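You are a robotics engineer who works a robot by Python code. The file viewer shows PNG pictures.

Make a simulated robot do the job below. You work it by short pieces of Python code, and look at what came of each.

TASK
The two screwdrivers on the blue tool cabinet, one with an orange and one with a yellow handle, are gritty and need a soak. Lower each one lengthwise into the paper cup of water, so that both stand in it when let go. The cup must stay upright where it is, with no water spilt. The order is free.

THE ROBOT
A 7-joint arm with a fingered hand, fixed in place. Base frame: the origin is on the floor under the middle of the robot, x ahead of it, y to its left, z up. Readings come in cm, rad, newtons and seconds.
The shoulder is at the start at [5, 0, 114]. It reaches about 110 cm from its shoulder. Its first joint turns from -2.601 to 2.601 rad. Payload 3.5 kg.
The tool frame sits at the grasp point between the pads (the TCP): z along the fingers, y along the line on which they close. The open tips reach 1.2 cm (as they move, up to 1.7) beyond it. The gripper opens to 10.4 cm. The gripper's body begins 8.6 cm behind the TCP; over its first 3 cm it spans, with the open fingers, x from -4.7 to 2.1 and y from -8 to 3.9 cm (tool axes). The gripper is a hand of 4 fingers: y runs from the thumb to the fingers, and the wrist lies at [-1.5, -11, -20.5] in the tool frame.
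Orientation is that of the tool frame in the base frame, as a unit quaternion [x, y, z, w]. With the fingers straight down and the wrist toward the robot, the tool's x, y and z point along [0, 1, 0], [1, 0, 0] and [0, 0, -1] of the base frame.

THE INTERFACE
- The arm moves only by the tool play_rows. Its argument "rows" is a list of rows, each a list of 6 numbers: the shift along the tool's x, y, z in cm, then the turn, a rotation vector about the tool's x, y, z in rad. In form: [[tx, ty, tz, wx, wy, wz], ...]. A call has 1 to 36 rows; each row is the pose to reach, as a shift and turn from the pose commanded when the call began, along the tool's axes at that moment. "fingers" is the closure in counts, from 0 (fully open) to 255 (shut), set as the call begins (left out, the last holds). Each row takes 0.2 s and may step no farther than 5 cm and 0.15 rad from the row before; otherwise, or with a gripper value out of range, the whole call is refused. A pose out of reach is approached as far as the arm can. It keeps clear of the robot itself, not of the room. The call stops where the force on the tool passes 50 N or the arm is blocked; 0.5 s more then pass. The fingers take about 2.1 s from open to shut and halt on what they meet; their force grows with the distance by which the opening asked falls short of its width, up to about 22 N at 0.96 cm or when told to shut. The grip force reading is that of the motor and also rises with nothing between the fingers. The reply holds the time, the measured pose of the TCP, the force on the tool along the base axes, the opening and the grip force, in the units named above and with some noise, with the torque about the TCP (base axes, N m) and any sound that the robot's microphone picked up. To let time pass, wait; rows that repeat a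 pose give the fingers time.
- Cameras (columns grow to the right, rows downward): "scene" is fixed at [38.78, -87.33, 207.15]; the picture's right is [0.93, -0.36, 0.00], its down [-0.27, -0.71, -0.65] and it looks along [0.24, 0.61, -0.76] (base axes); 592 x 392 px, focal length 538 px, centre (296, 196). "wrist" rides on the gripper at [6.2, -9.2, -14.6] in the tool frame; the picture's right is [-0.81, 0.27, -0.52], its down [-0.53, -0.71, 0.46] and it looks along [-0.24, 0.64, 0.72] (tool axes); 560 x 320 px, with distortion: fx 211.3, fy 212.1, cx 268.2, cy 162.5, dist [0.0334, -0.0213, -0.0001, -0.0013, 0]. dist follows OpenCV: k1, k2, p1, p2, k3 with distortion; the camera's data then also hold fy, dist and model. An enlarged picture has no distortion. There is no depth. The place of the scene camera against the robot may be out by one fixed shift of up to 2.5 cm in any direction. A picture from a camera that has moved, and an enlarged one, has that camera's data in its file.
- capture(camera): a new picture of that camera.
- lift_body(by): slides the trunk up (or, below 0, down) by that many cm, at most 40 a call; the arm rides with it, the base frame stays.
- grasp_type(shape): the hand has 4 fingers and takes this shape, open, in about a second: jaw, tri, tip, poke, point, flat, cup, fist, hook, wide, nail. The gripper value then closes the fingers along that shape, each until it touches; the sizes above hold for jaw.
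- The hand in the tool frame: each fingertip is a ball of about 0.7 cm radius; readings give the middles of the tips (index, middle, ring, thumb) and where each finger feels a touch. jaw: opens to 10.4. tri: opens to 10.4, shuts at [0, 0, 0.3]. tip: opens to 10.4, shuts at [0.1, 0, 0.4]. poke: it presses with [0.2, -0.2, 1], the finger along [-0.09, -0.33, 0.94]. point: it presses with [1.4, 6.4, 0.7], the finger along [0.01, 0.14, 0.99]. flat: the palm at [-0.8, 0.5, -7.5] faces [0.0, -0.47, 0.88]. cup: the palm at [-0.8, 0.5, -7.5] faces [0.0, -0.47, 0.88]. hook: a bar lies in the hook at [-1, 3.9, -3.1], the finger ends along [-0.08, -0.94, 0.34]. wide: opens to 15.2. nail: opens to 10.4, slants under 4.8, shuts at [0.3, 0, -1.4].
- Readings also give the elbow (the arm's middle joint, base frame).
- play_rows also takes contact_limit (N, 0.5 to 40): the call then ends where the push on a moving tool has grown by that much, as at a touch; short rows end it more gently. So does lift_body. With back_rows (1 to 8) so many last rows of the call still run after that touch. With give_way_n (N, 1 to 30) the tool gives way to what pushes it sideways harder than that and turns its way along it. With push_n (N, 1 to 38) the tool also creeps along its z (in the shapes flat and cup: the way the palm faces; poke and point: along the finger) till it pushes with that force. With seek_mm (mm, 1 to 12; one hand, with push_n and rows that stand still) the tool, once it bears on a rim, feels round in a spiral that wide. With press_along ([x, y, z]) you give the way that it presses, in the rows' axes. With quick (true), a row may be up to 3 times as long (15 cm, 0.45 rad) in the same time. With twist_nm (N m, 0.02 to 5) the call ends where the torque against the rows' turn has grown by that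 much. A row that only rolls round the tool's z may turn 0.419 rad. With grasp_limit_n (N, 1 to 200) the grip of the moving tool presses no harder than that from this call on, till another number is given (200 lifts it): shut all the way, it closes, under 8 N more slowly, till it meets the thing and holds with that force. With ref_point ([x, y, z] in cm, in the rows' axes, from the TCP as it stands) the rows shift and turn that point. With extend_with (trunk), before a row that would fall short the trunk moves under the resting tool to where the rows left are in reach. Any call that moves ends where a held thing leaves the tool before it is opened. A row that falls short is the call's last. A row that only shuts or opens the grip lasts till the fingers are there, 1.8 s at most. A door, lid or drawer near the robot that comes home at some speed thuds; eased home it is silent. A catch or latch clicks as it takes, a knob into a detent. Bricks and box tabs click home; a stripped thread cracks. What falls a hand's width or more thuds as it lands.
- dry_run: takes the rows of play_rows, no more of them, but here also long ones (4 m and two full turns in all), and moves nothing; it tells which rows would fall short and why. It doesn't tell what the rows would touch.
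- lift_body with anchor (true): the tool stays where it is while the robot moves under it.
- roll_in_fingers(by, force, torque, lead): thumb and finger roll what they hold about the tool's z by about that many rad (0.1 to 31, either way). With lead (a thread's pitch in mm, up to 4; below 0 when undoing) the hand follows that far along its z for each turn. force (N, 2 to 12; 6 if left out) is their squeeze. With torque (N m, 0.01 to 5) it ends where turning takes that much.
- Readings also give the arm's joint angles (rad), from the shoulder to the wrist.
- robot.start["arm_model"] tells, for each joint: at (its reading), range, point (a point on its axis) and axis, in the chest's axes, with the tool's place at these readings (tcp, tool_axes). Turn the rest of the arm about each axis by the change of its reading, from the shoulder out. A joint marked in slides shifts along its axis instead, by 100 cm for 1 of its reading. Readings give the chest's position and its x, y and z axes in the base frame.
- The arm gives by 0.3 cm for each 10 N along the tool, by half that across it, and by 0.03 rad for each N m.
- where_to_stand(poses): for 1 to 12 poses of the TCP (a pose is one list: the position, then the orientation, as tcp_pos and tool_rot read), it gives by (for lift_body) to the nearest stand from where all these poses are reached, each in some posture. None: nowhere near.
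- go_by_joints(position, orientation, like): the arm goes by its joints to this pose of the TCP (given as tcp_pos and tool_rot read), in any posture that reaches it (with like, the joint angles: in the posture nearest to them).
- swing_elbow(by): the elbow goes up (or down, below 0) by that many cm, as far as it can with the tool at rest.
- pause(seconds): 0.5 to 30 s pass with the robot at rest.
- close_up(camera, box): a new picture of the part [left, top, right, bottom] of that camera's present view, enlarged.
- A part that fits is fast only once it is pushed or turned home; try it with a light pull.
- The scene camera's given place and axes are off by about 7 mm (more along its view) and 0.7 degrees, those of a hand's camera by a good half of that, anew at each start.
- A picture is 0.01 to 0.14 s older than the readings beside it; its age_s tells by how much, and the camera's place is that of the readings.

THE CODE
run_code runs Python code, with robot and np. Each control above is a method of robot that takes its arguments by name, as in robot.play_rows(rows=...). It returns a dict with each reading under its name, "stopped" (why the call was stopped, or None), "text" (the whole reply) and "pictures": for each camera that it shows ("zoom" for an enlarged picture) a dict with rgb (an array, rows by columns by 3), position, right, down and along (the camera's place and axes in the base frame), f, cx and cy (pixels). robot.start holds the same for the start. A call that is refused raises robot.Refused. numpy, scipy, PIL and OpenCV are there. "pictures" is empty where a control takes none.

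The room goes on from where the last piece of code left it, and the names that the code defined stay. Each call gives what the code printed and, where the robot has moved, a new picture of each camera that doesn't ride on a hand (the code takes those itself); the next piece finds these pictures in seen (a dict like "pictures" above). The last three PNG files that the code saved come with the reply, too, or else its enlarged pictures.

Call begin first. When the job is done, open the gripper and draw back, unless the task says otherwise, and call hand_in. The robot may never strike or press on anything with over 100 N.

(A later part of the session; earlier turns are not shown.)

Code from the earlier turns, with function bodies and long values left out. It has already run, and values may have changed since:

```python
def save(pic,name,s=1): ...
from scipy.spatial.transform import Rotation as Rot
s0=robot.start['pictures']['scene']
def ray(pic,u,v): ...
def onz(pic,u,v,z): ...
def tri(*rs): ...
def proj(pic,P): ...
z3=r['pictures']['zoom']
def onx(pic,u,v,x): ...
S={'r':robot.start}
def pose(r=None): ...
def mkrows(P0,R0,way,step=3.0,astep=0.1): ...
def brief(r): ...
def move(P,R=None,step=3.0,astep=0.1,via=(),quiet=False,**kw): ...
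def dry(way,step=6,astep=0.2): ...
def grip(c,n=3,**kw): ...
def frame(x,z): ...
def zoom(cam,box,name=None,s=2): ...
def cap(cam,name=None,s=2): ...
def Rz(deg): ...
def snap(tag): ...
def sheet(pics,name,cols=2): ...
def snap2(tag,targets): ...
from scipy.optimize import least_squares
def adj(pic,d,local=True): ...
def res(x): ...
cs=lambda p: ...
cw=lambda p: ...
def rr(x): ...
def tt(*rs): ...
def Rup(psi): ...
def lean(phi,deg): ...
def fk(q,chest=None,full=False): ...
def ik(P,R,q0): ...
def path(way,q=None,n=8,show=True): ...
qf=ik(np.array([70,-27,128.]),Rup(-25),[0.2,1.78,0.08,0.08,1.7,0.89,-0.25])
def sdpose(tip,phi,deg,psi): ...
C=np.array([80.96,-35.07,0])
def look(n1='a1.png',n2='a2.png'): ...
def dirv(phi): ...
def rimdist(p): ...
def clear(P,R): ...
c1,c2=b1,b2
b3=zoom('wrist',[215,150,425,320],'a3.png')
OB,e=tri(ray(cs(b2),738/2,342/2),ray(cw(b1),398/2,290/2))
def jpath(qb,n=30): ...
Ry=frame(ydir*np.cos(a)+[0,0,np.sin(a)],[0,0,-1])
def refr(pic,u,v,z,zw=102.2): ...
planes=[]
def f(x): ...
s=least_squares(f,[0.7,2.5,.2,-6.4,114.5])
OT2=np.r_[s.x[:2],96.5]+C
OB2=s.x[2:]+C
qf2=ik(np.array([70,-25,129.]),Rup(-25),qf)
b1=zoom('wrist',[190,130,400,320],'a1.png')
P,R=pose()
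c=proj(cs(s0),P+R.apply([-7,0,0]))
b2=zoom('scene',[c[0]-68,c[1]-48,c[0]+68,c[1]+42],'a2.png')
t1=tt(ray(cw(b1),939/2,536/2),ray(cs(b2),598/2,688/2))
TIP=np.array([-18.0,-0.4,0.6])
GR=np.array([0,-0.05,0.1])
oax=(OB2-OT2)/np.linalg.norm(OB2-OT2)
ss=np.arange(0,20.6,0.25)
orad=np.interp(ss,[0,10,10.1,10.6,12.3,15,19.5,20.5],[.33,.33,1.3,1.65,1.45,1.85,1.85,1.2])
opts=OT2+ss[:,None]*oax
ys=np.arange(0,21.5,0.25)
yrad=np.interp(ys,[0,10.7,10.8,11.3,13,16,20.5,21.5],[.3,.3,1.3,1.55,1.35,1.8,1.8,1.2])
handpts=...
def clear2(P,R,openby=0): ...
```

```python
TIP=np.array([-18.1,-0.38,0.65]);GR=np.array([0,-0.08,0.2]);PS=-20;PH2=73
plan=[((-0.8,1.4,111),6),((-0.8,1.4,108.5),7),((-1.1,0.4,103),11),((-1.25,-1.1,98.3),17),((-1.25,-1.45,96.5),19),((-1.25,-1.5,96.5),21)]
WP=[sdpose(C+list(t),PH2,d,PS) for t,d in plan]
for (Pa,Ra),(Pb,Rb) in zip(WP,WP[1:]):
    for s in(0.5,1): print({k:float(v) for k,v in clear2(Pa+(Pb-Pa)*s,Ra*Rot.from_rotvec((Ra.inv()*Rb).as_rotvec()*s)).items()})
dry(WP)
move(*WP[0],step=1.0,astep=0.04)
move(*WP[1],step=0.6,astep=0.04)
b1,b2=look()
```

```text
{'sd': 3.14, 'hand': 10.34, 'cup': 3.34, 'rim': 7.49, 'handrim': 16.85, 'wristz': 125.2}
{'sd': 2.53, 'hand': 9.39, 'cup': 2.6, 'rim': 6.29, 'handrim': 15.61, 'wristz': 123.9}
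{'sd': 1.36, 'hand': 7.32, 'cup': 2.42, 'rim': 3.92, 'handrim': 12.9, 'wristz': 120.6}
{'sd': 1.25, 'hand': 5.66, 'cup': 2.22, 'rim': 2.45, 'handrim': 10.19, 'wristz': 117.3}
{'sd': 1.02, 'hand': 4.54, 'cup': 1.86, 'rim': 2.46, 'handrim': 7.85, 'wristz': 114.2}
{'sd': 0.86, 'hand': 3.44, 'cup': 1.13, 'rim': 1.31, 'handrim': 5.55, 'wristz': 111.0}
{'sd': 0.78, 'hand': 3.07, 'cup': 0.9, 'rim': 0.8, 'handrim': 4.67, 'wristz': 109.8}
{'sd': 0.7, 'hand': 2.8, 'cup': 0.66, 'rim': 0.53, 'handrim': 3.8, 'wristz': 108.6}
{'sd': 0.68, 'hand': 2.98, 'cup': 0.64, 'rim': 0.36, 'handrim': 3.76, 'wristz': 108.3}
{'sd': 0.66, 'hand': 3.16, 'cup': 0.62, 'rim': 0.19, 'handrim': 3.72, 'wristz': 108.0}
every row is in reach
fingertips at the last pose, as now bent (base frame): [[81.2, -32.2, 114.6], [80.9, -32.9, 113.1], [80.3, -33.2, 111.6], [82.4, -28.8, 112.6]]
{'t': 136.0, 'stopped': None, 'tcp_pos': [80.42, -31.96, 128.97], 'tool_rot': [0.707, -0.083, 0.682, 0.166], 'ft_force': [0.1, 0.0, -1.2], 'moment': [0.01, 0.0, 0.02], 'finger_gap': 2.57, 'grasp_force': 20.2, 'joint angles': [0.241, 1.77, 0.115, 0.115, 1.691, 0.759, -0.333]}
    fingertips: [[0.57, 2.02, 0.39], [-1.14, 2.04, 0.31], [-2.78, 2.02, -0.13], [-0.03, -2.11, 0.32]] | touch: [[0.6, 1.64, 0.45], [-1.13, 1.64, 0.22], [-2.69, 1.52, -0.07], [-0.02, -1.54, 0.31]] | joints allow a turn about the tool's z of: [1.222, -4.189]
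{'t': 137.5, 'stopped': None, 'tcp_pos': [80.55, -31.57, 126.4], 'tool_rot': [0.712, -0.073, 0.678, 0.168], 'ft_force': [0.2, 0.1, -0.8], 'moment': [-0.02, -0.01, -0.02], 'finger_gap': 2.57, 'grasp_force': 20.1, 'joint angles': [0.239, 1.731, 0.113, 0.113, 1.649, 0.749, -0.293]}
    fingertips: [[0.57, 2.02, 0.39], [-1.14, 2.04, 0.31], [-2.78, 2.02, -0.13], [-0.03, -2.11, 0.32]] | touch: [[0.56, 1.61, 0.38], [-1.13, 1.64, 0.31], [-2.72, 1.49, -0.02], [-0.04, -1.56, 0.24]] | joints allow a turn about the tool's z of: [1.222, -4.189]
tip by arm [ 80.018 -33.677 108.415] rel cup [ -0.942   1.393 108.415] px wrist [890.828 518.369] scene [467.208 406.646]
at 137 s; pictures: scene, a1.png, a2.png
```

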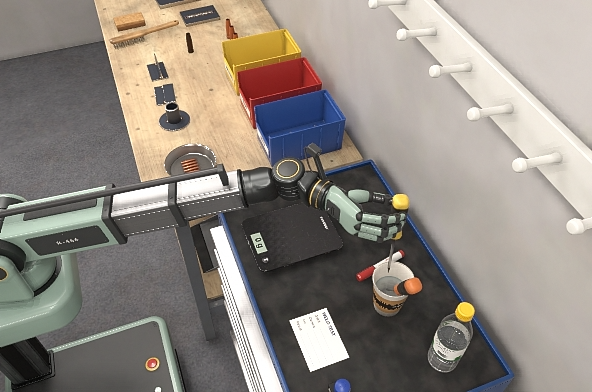

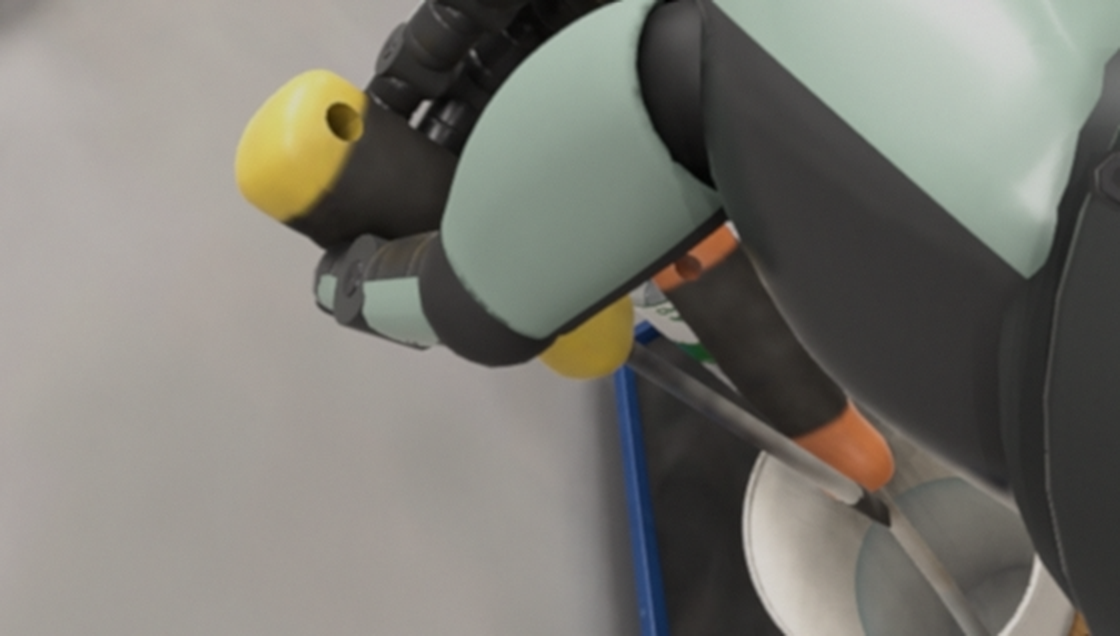

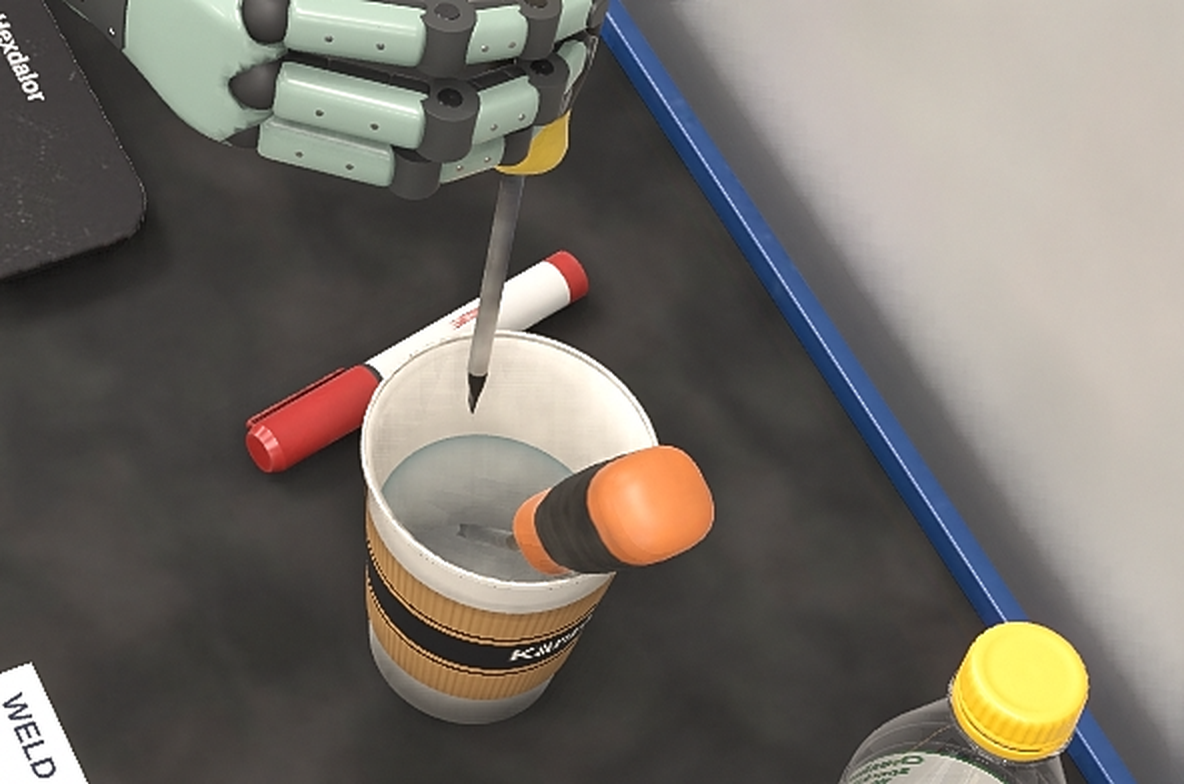

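```python
print('tip',tt(ray(cw(b1),889/2,521/2),ray(cs(b2),473/2,406/2)))
move(*WP[2],step=0.5,astep=0.02,contact_limit=2.5)
zoom('scene',[330,215,480,325],'a3.png')
move(*WP[3],step=0.4,astep=0.02,contact_limit=2.5)
b1,b2=look()
```

```text
tip (array([-18.163,  -0.428,   0.803]), array([ 80.173, -33.692, 108.343]), array([0.05, 0.05]))
{'t': 140.6, 'stopped': None, 'tcp_pos': [80.96, -31.46, 120.84], 'tool_rot': [0.71, -0.053, 0.675, 0.193], 'ft_force': [0.0, -0.4, -1.1], 'moment': [0.0, -0.02, 0.01], 'finger_gap': 2.57, 'grasp_force': 19.8, 'joint angles': [0.234, 1.627, 0.11, 0.11, 1.468, 0.752, -0.136]}
    fingertips: [[0.57, 2.02, 0.39], [-1.14, 2.04, 0.31], [-2.78, 2.02, -0.13], [-0.03, -2.11, 0.32]] | touch: [[0.63, 1.57, 0.45], [-1.09, 1.64, 0.2], [-2.71, 1.46, -0.07], [0.05, -1.61, 0.33]] | joints allow a turn about the tool's z of: [1.396, -4.189]
{'t': 143.8, 'stopped': None, 'tcp_pos': [80.89, -31.14, 115.64], 'tool_rot': [0.709, -0.014, 0.666, 0.232], 'ft_force': [-1.1, -0.6, -1.0], 'moment': [-0.03, 0.02, 0.0], 'finger_gap': 2.57, 'grasp_force': 20.6, 'joint angles': [0.237, 1.522, 0.11, 0.11, 1.253, 0.771, 0.007]}
    fingertips: [[0.57, 2.02, 0.39], [-1.14, 2.04, 0.31], [-2.78, 2.02, -0.13], [-0.03, -2.11, 0.32]] | touch: [[0.57, 1.71, 0.44], [-1.06, 1.61, 0.32], [-2.69, 1.49, -0.12], [0.06, -1.61, 0.3]] | joints allow a turn about the tool's z of: [1.571, -4.014]
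tip by arm [ 79.584 -36.26   98.312] rel cup [-1.376 -1.19  98.312] px wrist [877.784 512.169] scene [451.024 649.707]
at 144 s; pictures: scene, a3.png, a1.png, a2.png
```

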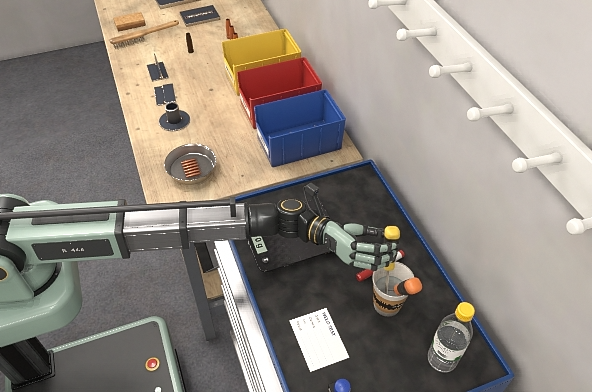

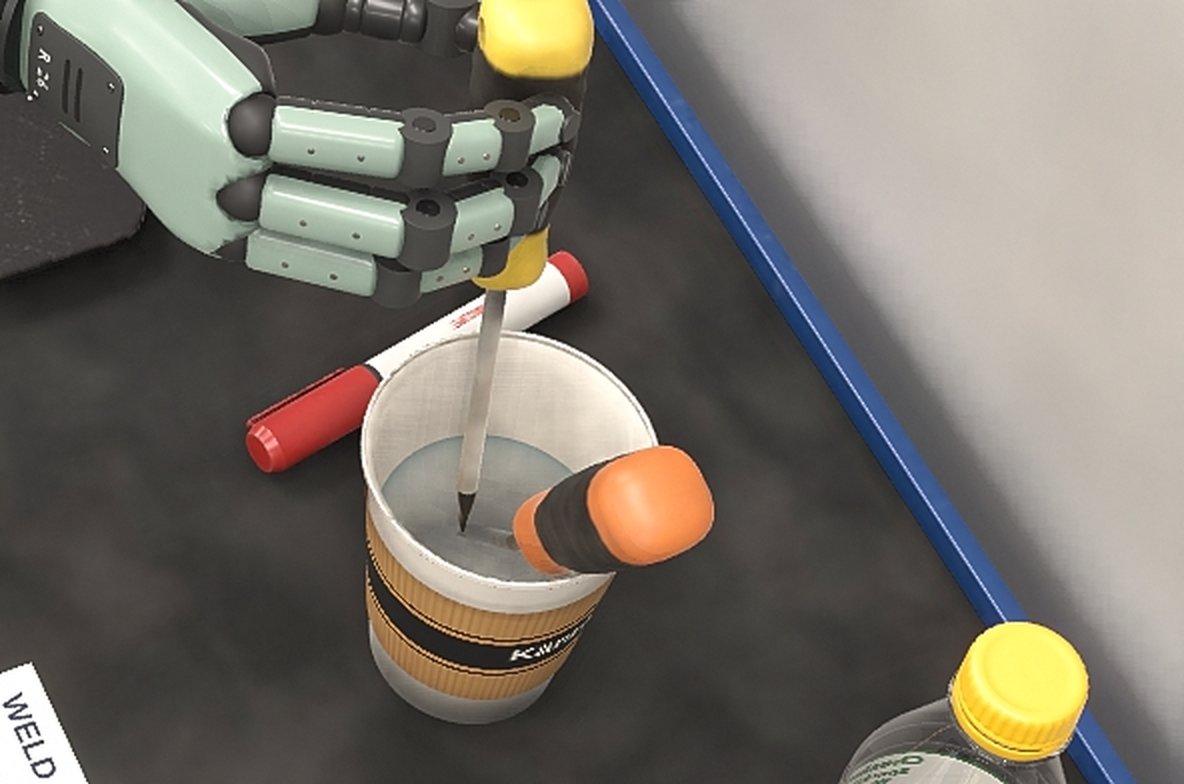

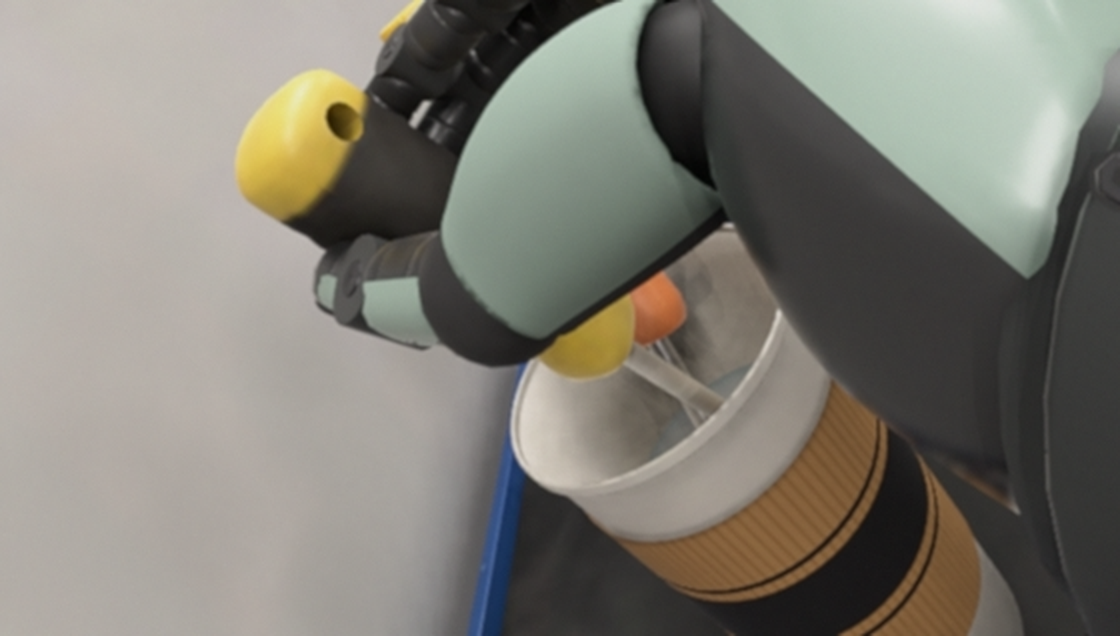

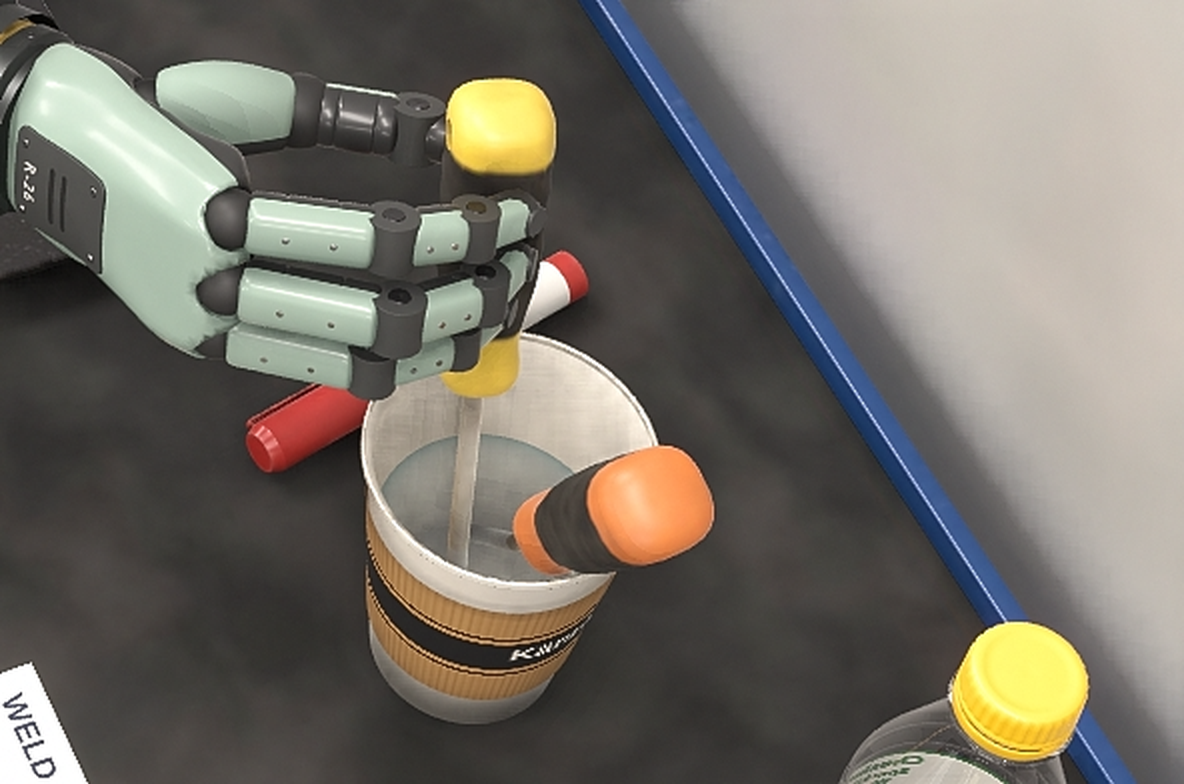

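```python
move(*sdpose(C+[-1.25,-1.4,97.2],PH2,18.5,PS),step=0.25,astep=0.01,contact_limit=2)
r=move(*sdpose(C+[-1.25,-1.5,96.0],PH2,18.5,PS),step=0.08,astep=0.01,contact_limit=2)
P,R=pose();T=P+R.apply(TIP);print(T-C)
zf=T[2]
move(*sdpose(C+[-1.25,-1.55,zf+0.08],PH2,21.3,PS),step=0.15,astep=0.008,contact_limit=2)
r=robot.pause(seconds=1);S['r']=r;brief(r)
b1,b2=look()
```

```text
{'t': 145.4, 'stopped': None, 'tcp_pos': [81.13, -31.03, 114.42], 'tool_rot': [0.709, -0.005, 0.663, 0.24], 'ft_force': [-0.3, -0.3, -0.9], 'moment': [0.01, 0.02, 0.0], 'finger_gap': 2.57, 'grasp_force': 19.6, 'joint angles': [0.237, 1.499, 0.112, 0.112, 1.211, 0.78, 0.031]}
    fingertips: [[0.57, 2.02, 0.39], [-1.14, 2.04, 0.31], [-2.78, 2.02, -0.13], [-0.03, -2.11, 0.32]] | touch: [[0.56, 1.64, 0.41], [-1.09, 1.65, 0.33], [-2.73, 1.5, -0.01], [0.01, -1.65, 0.32]] | joints allow a turn about the tool's z of: [1.571, -4.014]
{'t': 148.4, 'stopped': "stopped in row 12: the force on the tool changed by as much as was asked; the commanded pose now lies on the row's line, as far along as the tool got", 'tcp_pos': [81.32, -31.13, 113.67], 'tool_rot': [0.709, -0.005, 0.663, 0.24], 'ft_force': [0.7, 0.2, 0.0], 'moment': [-0.01, -0.02, 0.01], 'finger_gap': 2.53, 'grasp_force': 20.1, 'joint angles': [0.236, 1.487, 0.112, 0.112, 1.203, 0.784, 0.045]}
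    fingertips: [[0.57, 2.02, 0.39], [-1.09, 2.1, 0.48], [-2.74, 2.0, 0.02], [-0.03, -2.11, 0.32]] | touch: [[0.62, 1.64, 0.42], [-1.02, 1.66, 0.28], [-2.76, 1.49, 0.0], [-0.06, -1.63, 0.34]] | joints allow a turn about the tool's z of: [1.571, -4.014] | stopped in row 12: the force on the tool changed by as much as was asked; the commanded pose now lies on the row's line, as far along as the tool got
[-1.091 -1.582 96.478]
{'t': 150.0, 'stopped': None, 'tcp_pos': [81.42, -30.29, 113.47], 'tool_rot': [0.709, 0.01, 0.657, 0.255], 'ft_force': [0.2, 0.4, 0.3], 'moment': [0.01, 0.01, -0.01], 'finger_gap': 2.53, 'grasp_force': 20.0, 'joint angles': [0.229, 1.477, 0.112, 0.112, 1.159, 0.798, 0.045]}
    fingertips: [[0.57, 2.02, 0.39], [-0.96, 2.0, 0.35], [-2.74, 2.0, 0.02], [-0.03, -2.11, 0.32]] | touch: [[0.54, 1.63, 0.41], [-0.96, 1.61, 0.5], [-2.66, 1.54, -0.02], [0.02, -1.61, 0.33]] | joints allow a turn about the tool's z of: [1.571, -4.014]
{'t': 151.0, 'stopped': None, 'tcp_pos': [81.42, -30.28, 113.46], 'tool_rot': [0.709, 0.01, 0.657, 0.256], 'ft_force': [-0.5, -0.6, 0.3], 'moment': [0.03, 0.01, 0.03], 'finger_gap': 2.53, 'grasp_force': 20.4, 'joint angles': [0.229, 1.477, 0.112, 0.112, 1.159, 0.798, 0.045]}
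    mean force: [0.37, -0.17, -0.73] | fingertips: [[0.57, 2.02, 0.39], [-0.96, 2.0, 0.35], [-2.74, 2.0, 0.02], [-0.03, -2.11, 0.32]] | touch: [[0.61, 1.58, 0.31], [-1.0, 1.65, 0.44], [-2.68, 1.55, 0.01], [-0.1, -1.64, 0.25]]
tip by arm [ 79.681 -36.523  96.543] rel cup [-1.279 -1.453 96.543] px wrist [878.001 519.672] scene [450.525 683.134]
at 151 s; pictures: scene, a1.png, a2.png
```

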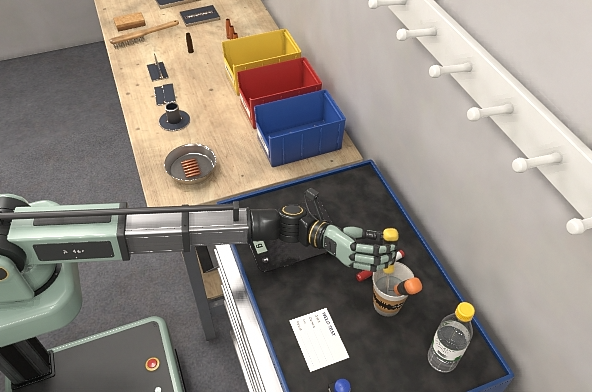

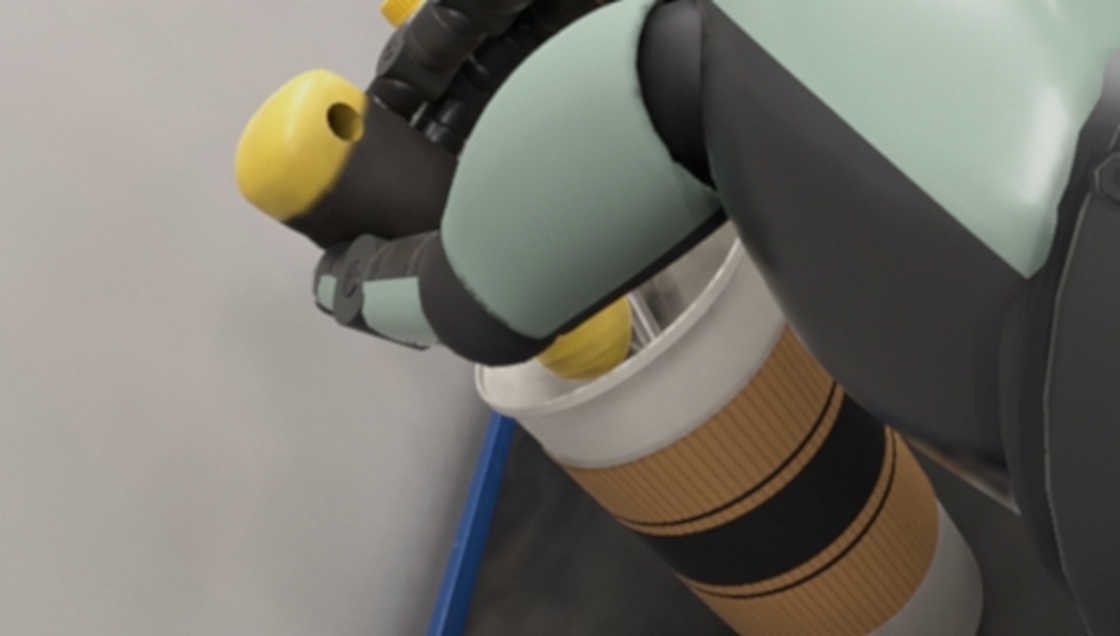

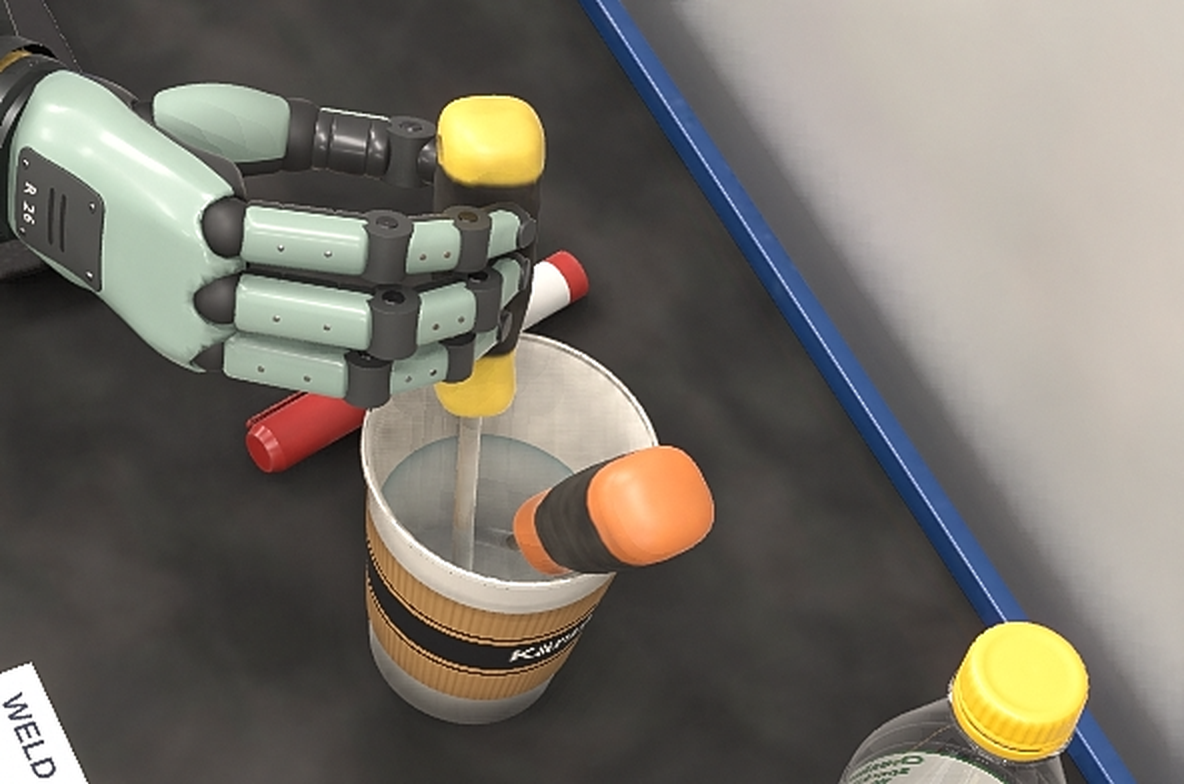

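```python
grip(178,n=3);grip(160,n=3);grip(135,n=3);grip(115,n=3)
b1,b2=look()
```

```text
{'t': 152.1, 'stopped': None, 'tcp_pos': [81.42, -30.27, 113.48], 'tool_rot': [0.709, 0.01, 0.657, 0.255], 'ft_force': [-0.7, 0.3, -0.2], 'moment': [0.0, 0.02, -0.04], 'finger_gap': 3.22, 'grasp_force': 0.2, 'joint angles': [0.229, 1.477, 0.112, 0.112, 1.157, 0.798, 0.045]}
    mean force: [-0.12, 0.21, -0.26] | fingertips: [[0.61, 2.27, 0.35], [-1.06, 2.3, 0.36], [-2.81, 2.33, -0.01], [0.0, -2.49, 0.33]] | joints allow a turn about the tool's z of: [1.571, -4.014]
{'t': 153.1, 'stopped': None, 'tcp_pos': [81.42, -30.28, 113.48], 'tool_rot': [0.709, 0.01, 0.657, 0.255], 'ft_force': [-0.1, 0.2, 0.4], 'moment': [0.03, -0.02, 0.03], 'finger_gap': 3.84, 'grasp_force': 0.1, 'joint angles': [0.229, 1.477, 0.112, 0.112, 1.157, 0.798, 0.045]}
    mean force: [-0.02, 0.17, 0.05] | fingertips: [[0.59, 2.55, 0.41], [-1.08, 2.66, 0.4], [-2.79, 2.77, 0.02], [0.01, -2.85, 0.31]] | joints allow a turn about the tool's z of: [1.571, -4.014]
{'t': 154.3, 'stopped': None, 'tcp_pos': [81.42, -30.28, 113.48], 'tool_rot': [0.709, 0.01, 0.657, 0.255], 'ft_force': [0.0, -0.6, -0.2], 'moment': [0.07, 0.0, 0.0], 'finger_gap': 4.86, 'grasp_force': 0.0, 'joint angles': [0.229, 1.477, 0.112, 0.112, 1.157, 0.798, 0.045]}
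    mean force: [-0.01, 0.08, -0.06] | fingertips: [[0.65, 3.1, 0.4], [-1.15, 3.09, 0.42], [-2.75, 3.23, -0.07], [0.01, -3.26, 0.34]] | joints allow a turn about the tool's z of: [1.571, -4.014]
{'t': 155.3, 'stopped': None, 'tcp_pos': [81.42, -30.28, 113.48], 'tool_rot': [0.709, 0.01, 0.657, 0.255], 'ft_force': [-0.7, -0.3, -1.0], 'moment': [0.0, 0.02, 0.03], 'finger_gap': 5.56, 'grasp_force': 0.0, 'joint angles': [0.229, 1.477, 0.112, 0.112, 1.157, 0.798, 0.045]}
    mean force: [0.27, -0.03, -0.03] | fingertips: [[0.58, 3.48, 0.44], [-1.11, 3.49, 0.48], [-2.79, 3.65, 0.07], [-0.01, -3.54, 0.38]] | joints allow a turn about the tool's z of: [1.571, -4.014]
tip by arm [ 79.689 -36.501  96.554] rel cup [-1.271 -1.431 96.554] px wrist [877.852 521.026] scene [450.481 682.315]
at 155 s; pictures: scene, a1.png, a2.png
```

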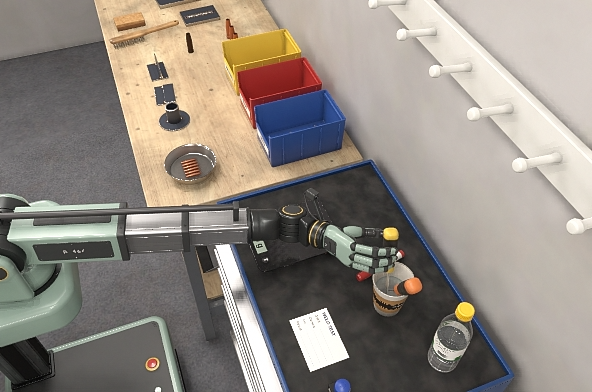

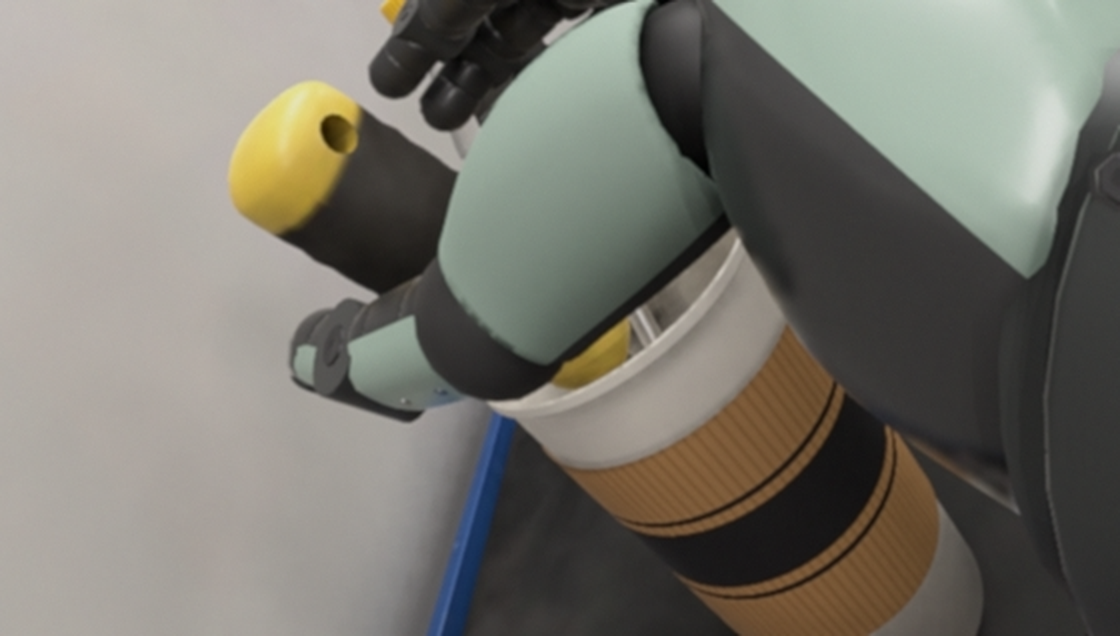

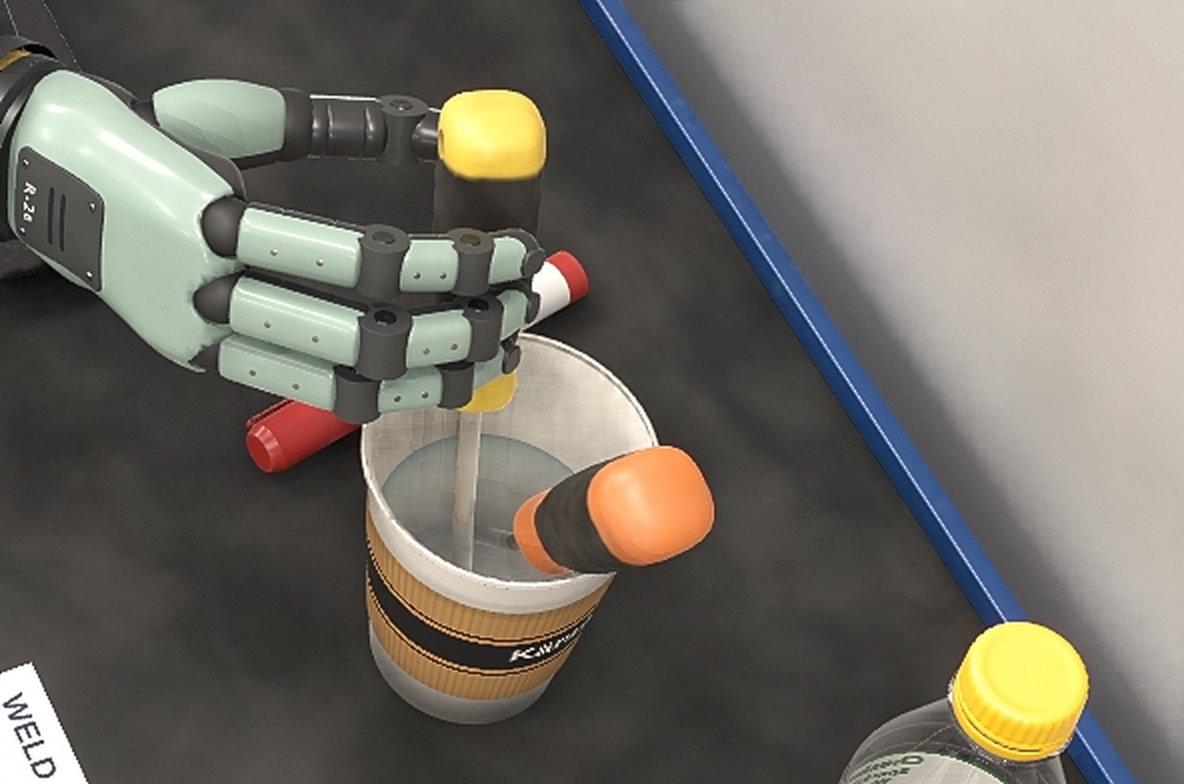

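```python
grip(100,n=2)
P,R=pose()
move(P+R.apply([1.5,-0.2,-7]),R,via=[(P+R.apply([0.3,-0.2,-2]),R)],step=0.5,contact_limit=2.5)
move([64,-22,126],Rup(-25),step=1.5,astep=0.05)
grip(0,n=4)
e1=zoom('scene',[345,220,465,330])
r=robot.pause(seconds=8);S['r']=r;brief(r)
e2=zoom('scene',[345,220,465,330],'a1.png')
e3=zoom('wrist',[240,170,400,320],'a2.png')
sN=cap('scene','a3.png')
d=np.abs(e1['rgb'].astype(int)-e2['rgb'].astype(int)).max(2);print('changed px',(d>50).sum())
```

```text
{'t': 156.1, 'stopped': None, 'tcp_pos': [81.42, -30.28, 113.48], 'tool_rot': [0.709, 0.01, 0.657, 0.255], 'ft_force': [-0.1, 0.5, 0.5], 'moment': [0.02, 0.0, -0.01], 'finger_gap': 6.27, 'grasp_force': 0.0, 'joint angles': [0.229, 1.477, 0.112, 0.112, 1.157, 0.798, 0.045]}
    mean force: [0.16, 0.36, 0.07] | fingertips: [[0.58, 3.74, 0.39], [-1.15, 3.92, 0.43], [-2.83, 3.88, -0.03], [-0.04, -3.9, 0.3]] | joints allow a turn about the tool's z of: [1.571, -4.014]
{'t': 159.8, 'stopped': None, 'tcp_pos': [75.1, -27.12, 114.89], 'tool_rot': [0.709, 0.01, 0.657, 0.255], 'ft_force': [0.5, -0.4, -0.5], 'moment': [-0.01, -0.03, -0.01], 'finger_gap': 6.27, 'grasp_force': 0.0, 'joint angles': [0.197, 1.491, 0.077, 0.077, 1.183, 0.82, 0.012]}
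    fingertips: [[0.58, 3.74, 0.39], [-1.15, 3.92, 0.43], [-2.83, 3.88, -0.03], [-0.04, -3.9, 0.3]] | joints allow a turn about the tool's z of: [1.571, -4.014]
{'t': 162.7, 'stopped': None, 'tcp_pos': [63.87, -21.86, 125.86], 'tool_rot': [0.692, -0.153, 0.688, 0.157], 'ft_force': [0.0, -0.6, 0.6], 'moment': [0.0, 0.02, -0.03], 'finger_gap': 6.27, 'grasp_force': 0.0, 'joint angles': [0.07, 1.799, 0.031, 0.031, 1.71, 1.031, -0.274]}
    fingertips: [[0.58, 3.74, 0.39], [-1.15, 3.92, 0.43], [-2.83, 3.88, -0.03], [-0.04, -3.9, 0.3]] | joints allow a turn about the tool's z of: [1.396, -4.189]
{'t': 168.5, 'stopped': None, 'tcp_pos': [63.88, -21.86, 125.87], 'tool_rot': [0.692, -0.153, 0.688, 0.157], 'ft_force': [0.2, 0.4, 0.4], 'moment': [-0.03, -0.05, 0.0], 'finger_gap': 9.76, 'grasp_force': 0.1, 'joint angles': [0.07, 1.798, 0.031, 0.031, 1.707, 1.031, -0.272]}
    mean force: [0.04, 0.03, 0.12] | fingertips: [[0.55, 5.75, 0.24], [-1.14, 5.92, 0.43], [-2.76, 6.0, 0.0], [0.0, -6.01, 0.1]] | joints allow a turn about the tool's z of: [1.396, -4.189]
{'t': 176.6, 'stopped': None, 'tcp_pos': [63.88, -21.86, 125.87], 'tool_rot': [0.692, -0.153, 0.688, 0.157], 'ft_force': [-0.3, 0.2, -0.3], 'moment': [0.02, 0.01, 0.0], 'finger_gap': 9.76, 'grasp_force': 0.1, 'joint angles': [0.07, 1.798, 0.031, 0.031, 1.707, 1.031, -0.272]}
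    mean force: [0.02, 0.06, 0.01] | fingertips: [[0.55, 5.75, 0.24], [-1.14, 5.92, 0.43], [-2.76, 6.0, 0.0], [0.0, -6.01, 0.1]]
changed px 0
at 178 s; pictures: scene, a1.png, a2.png, a3.png
```

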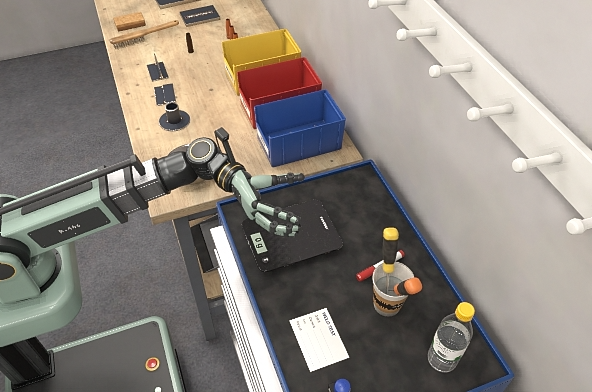

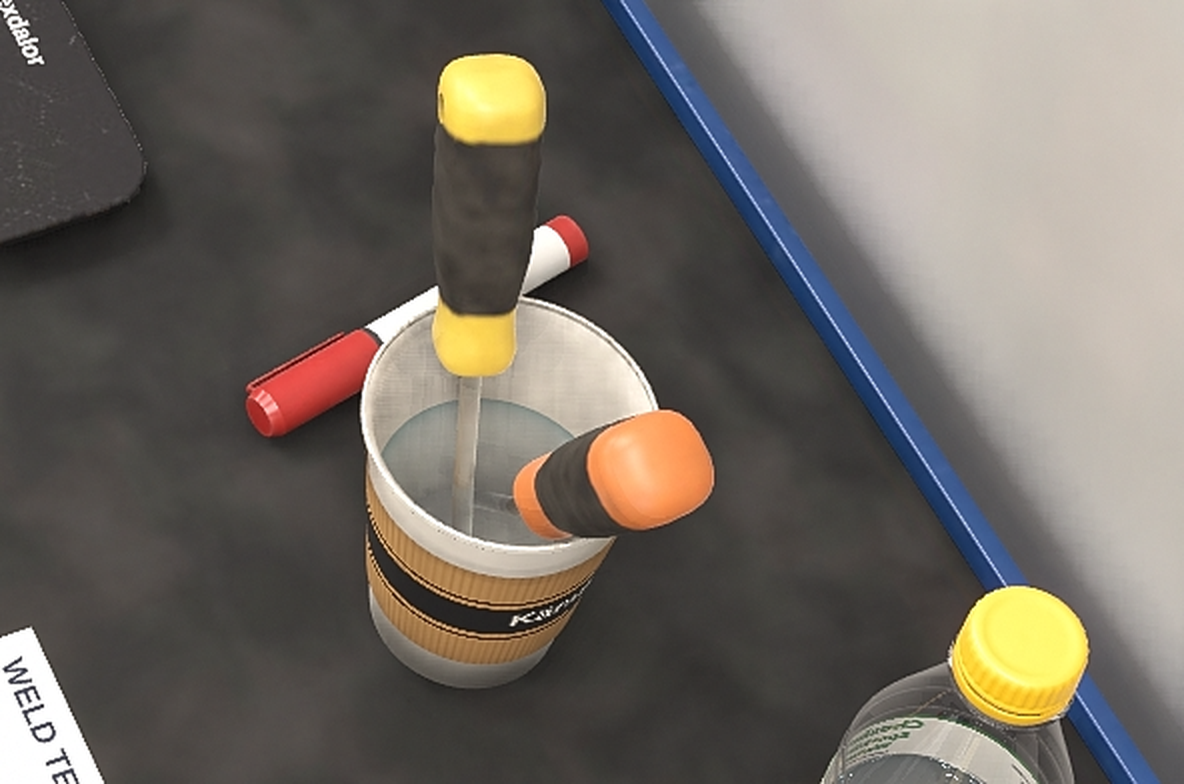

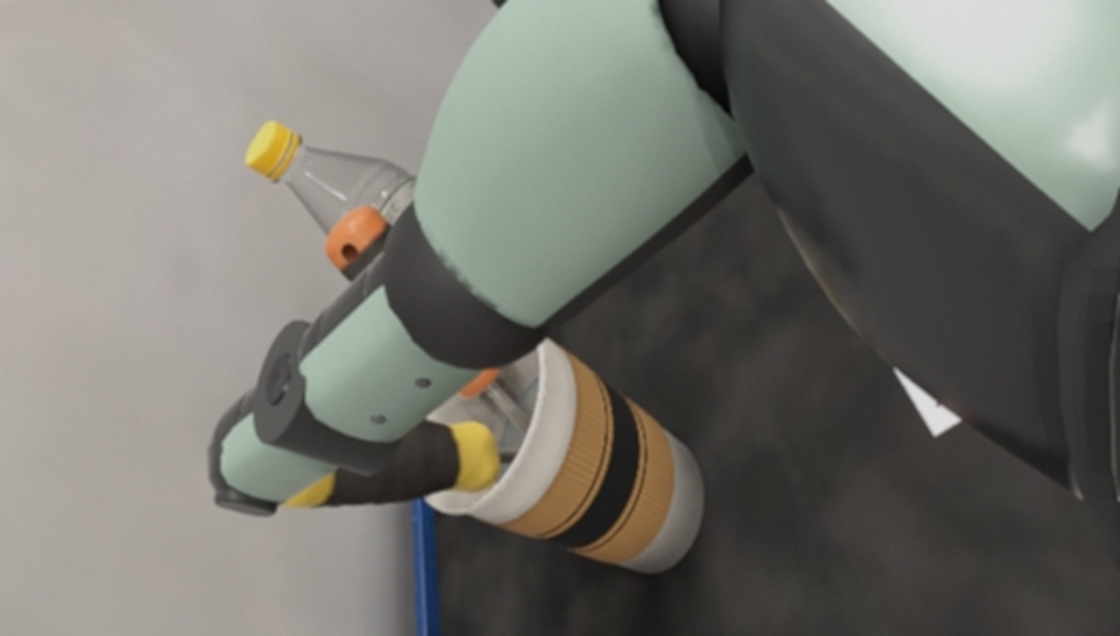

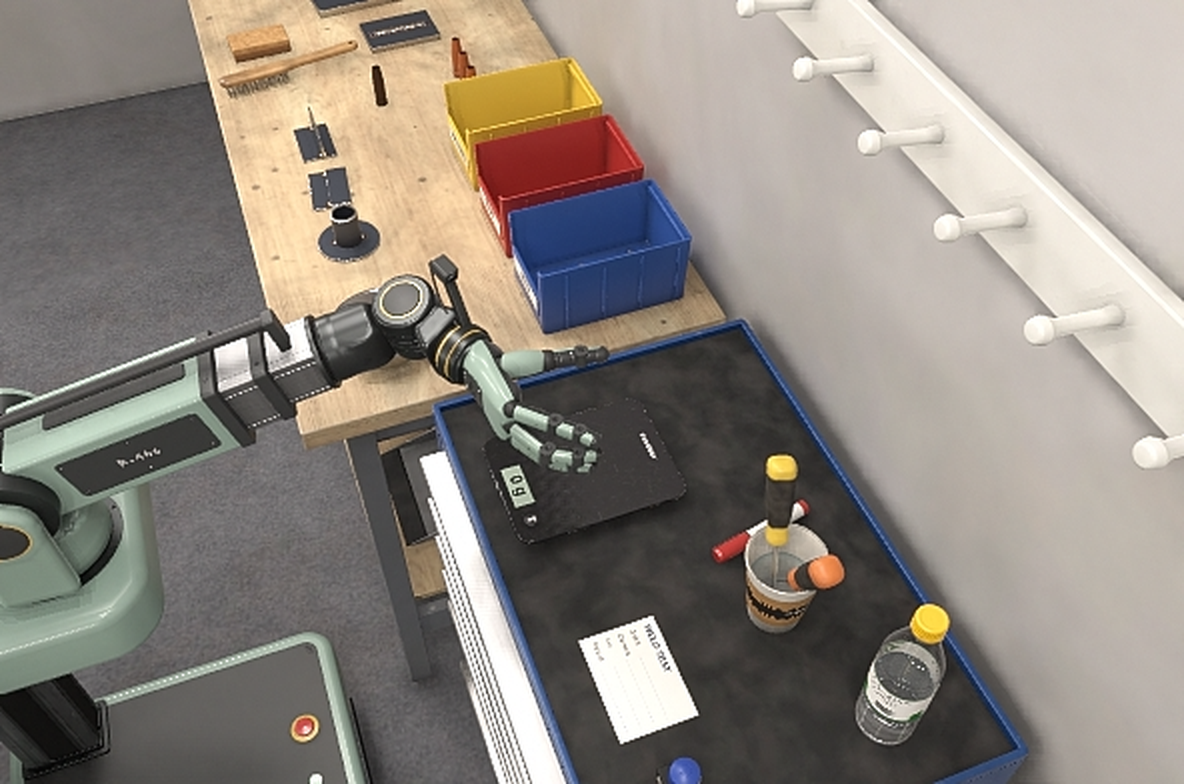

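Request:
hand_in()

```text
Handed in.
```

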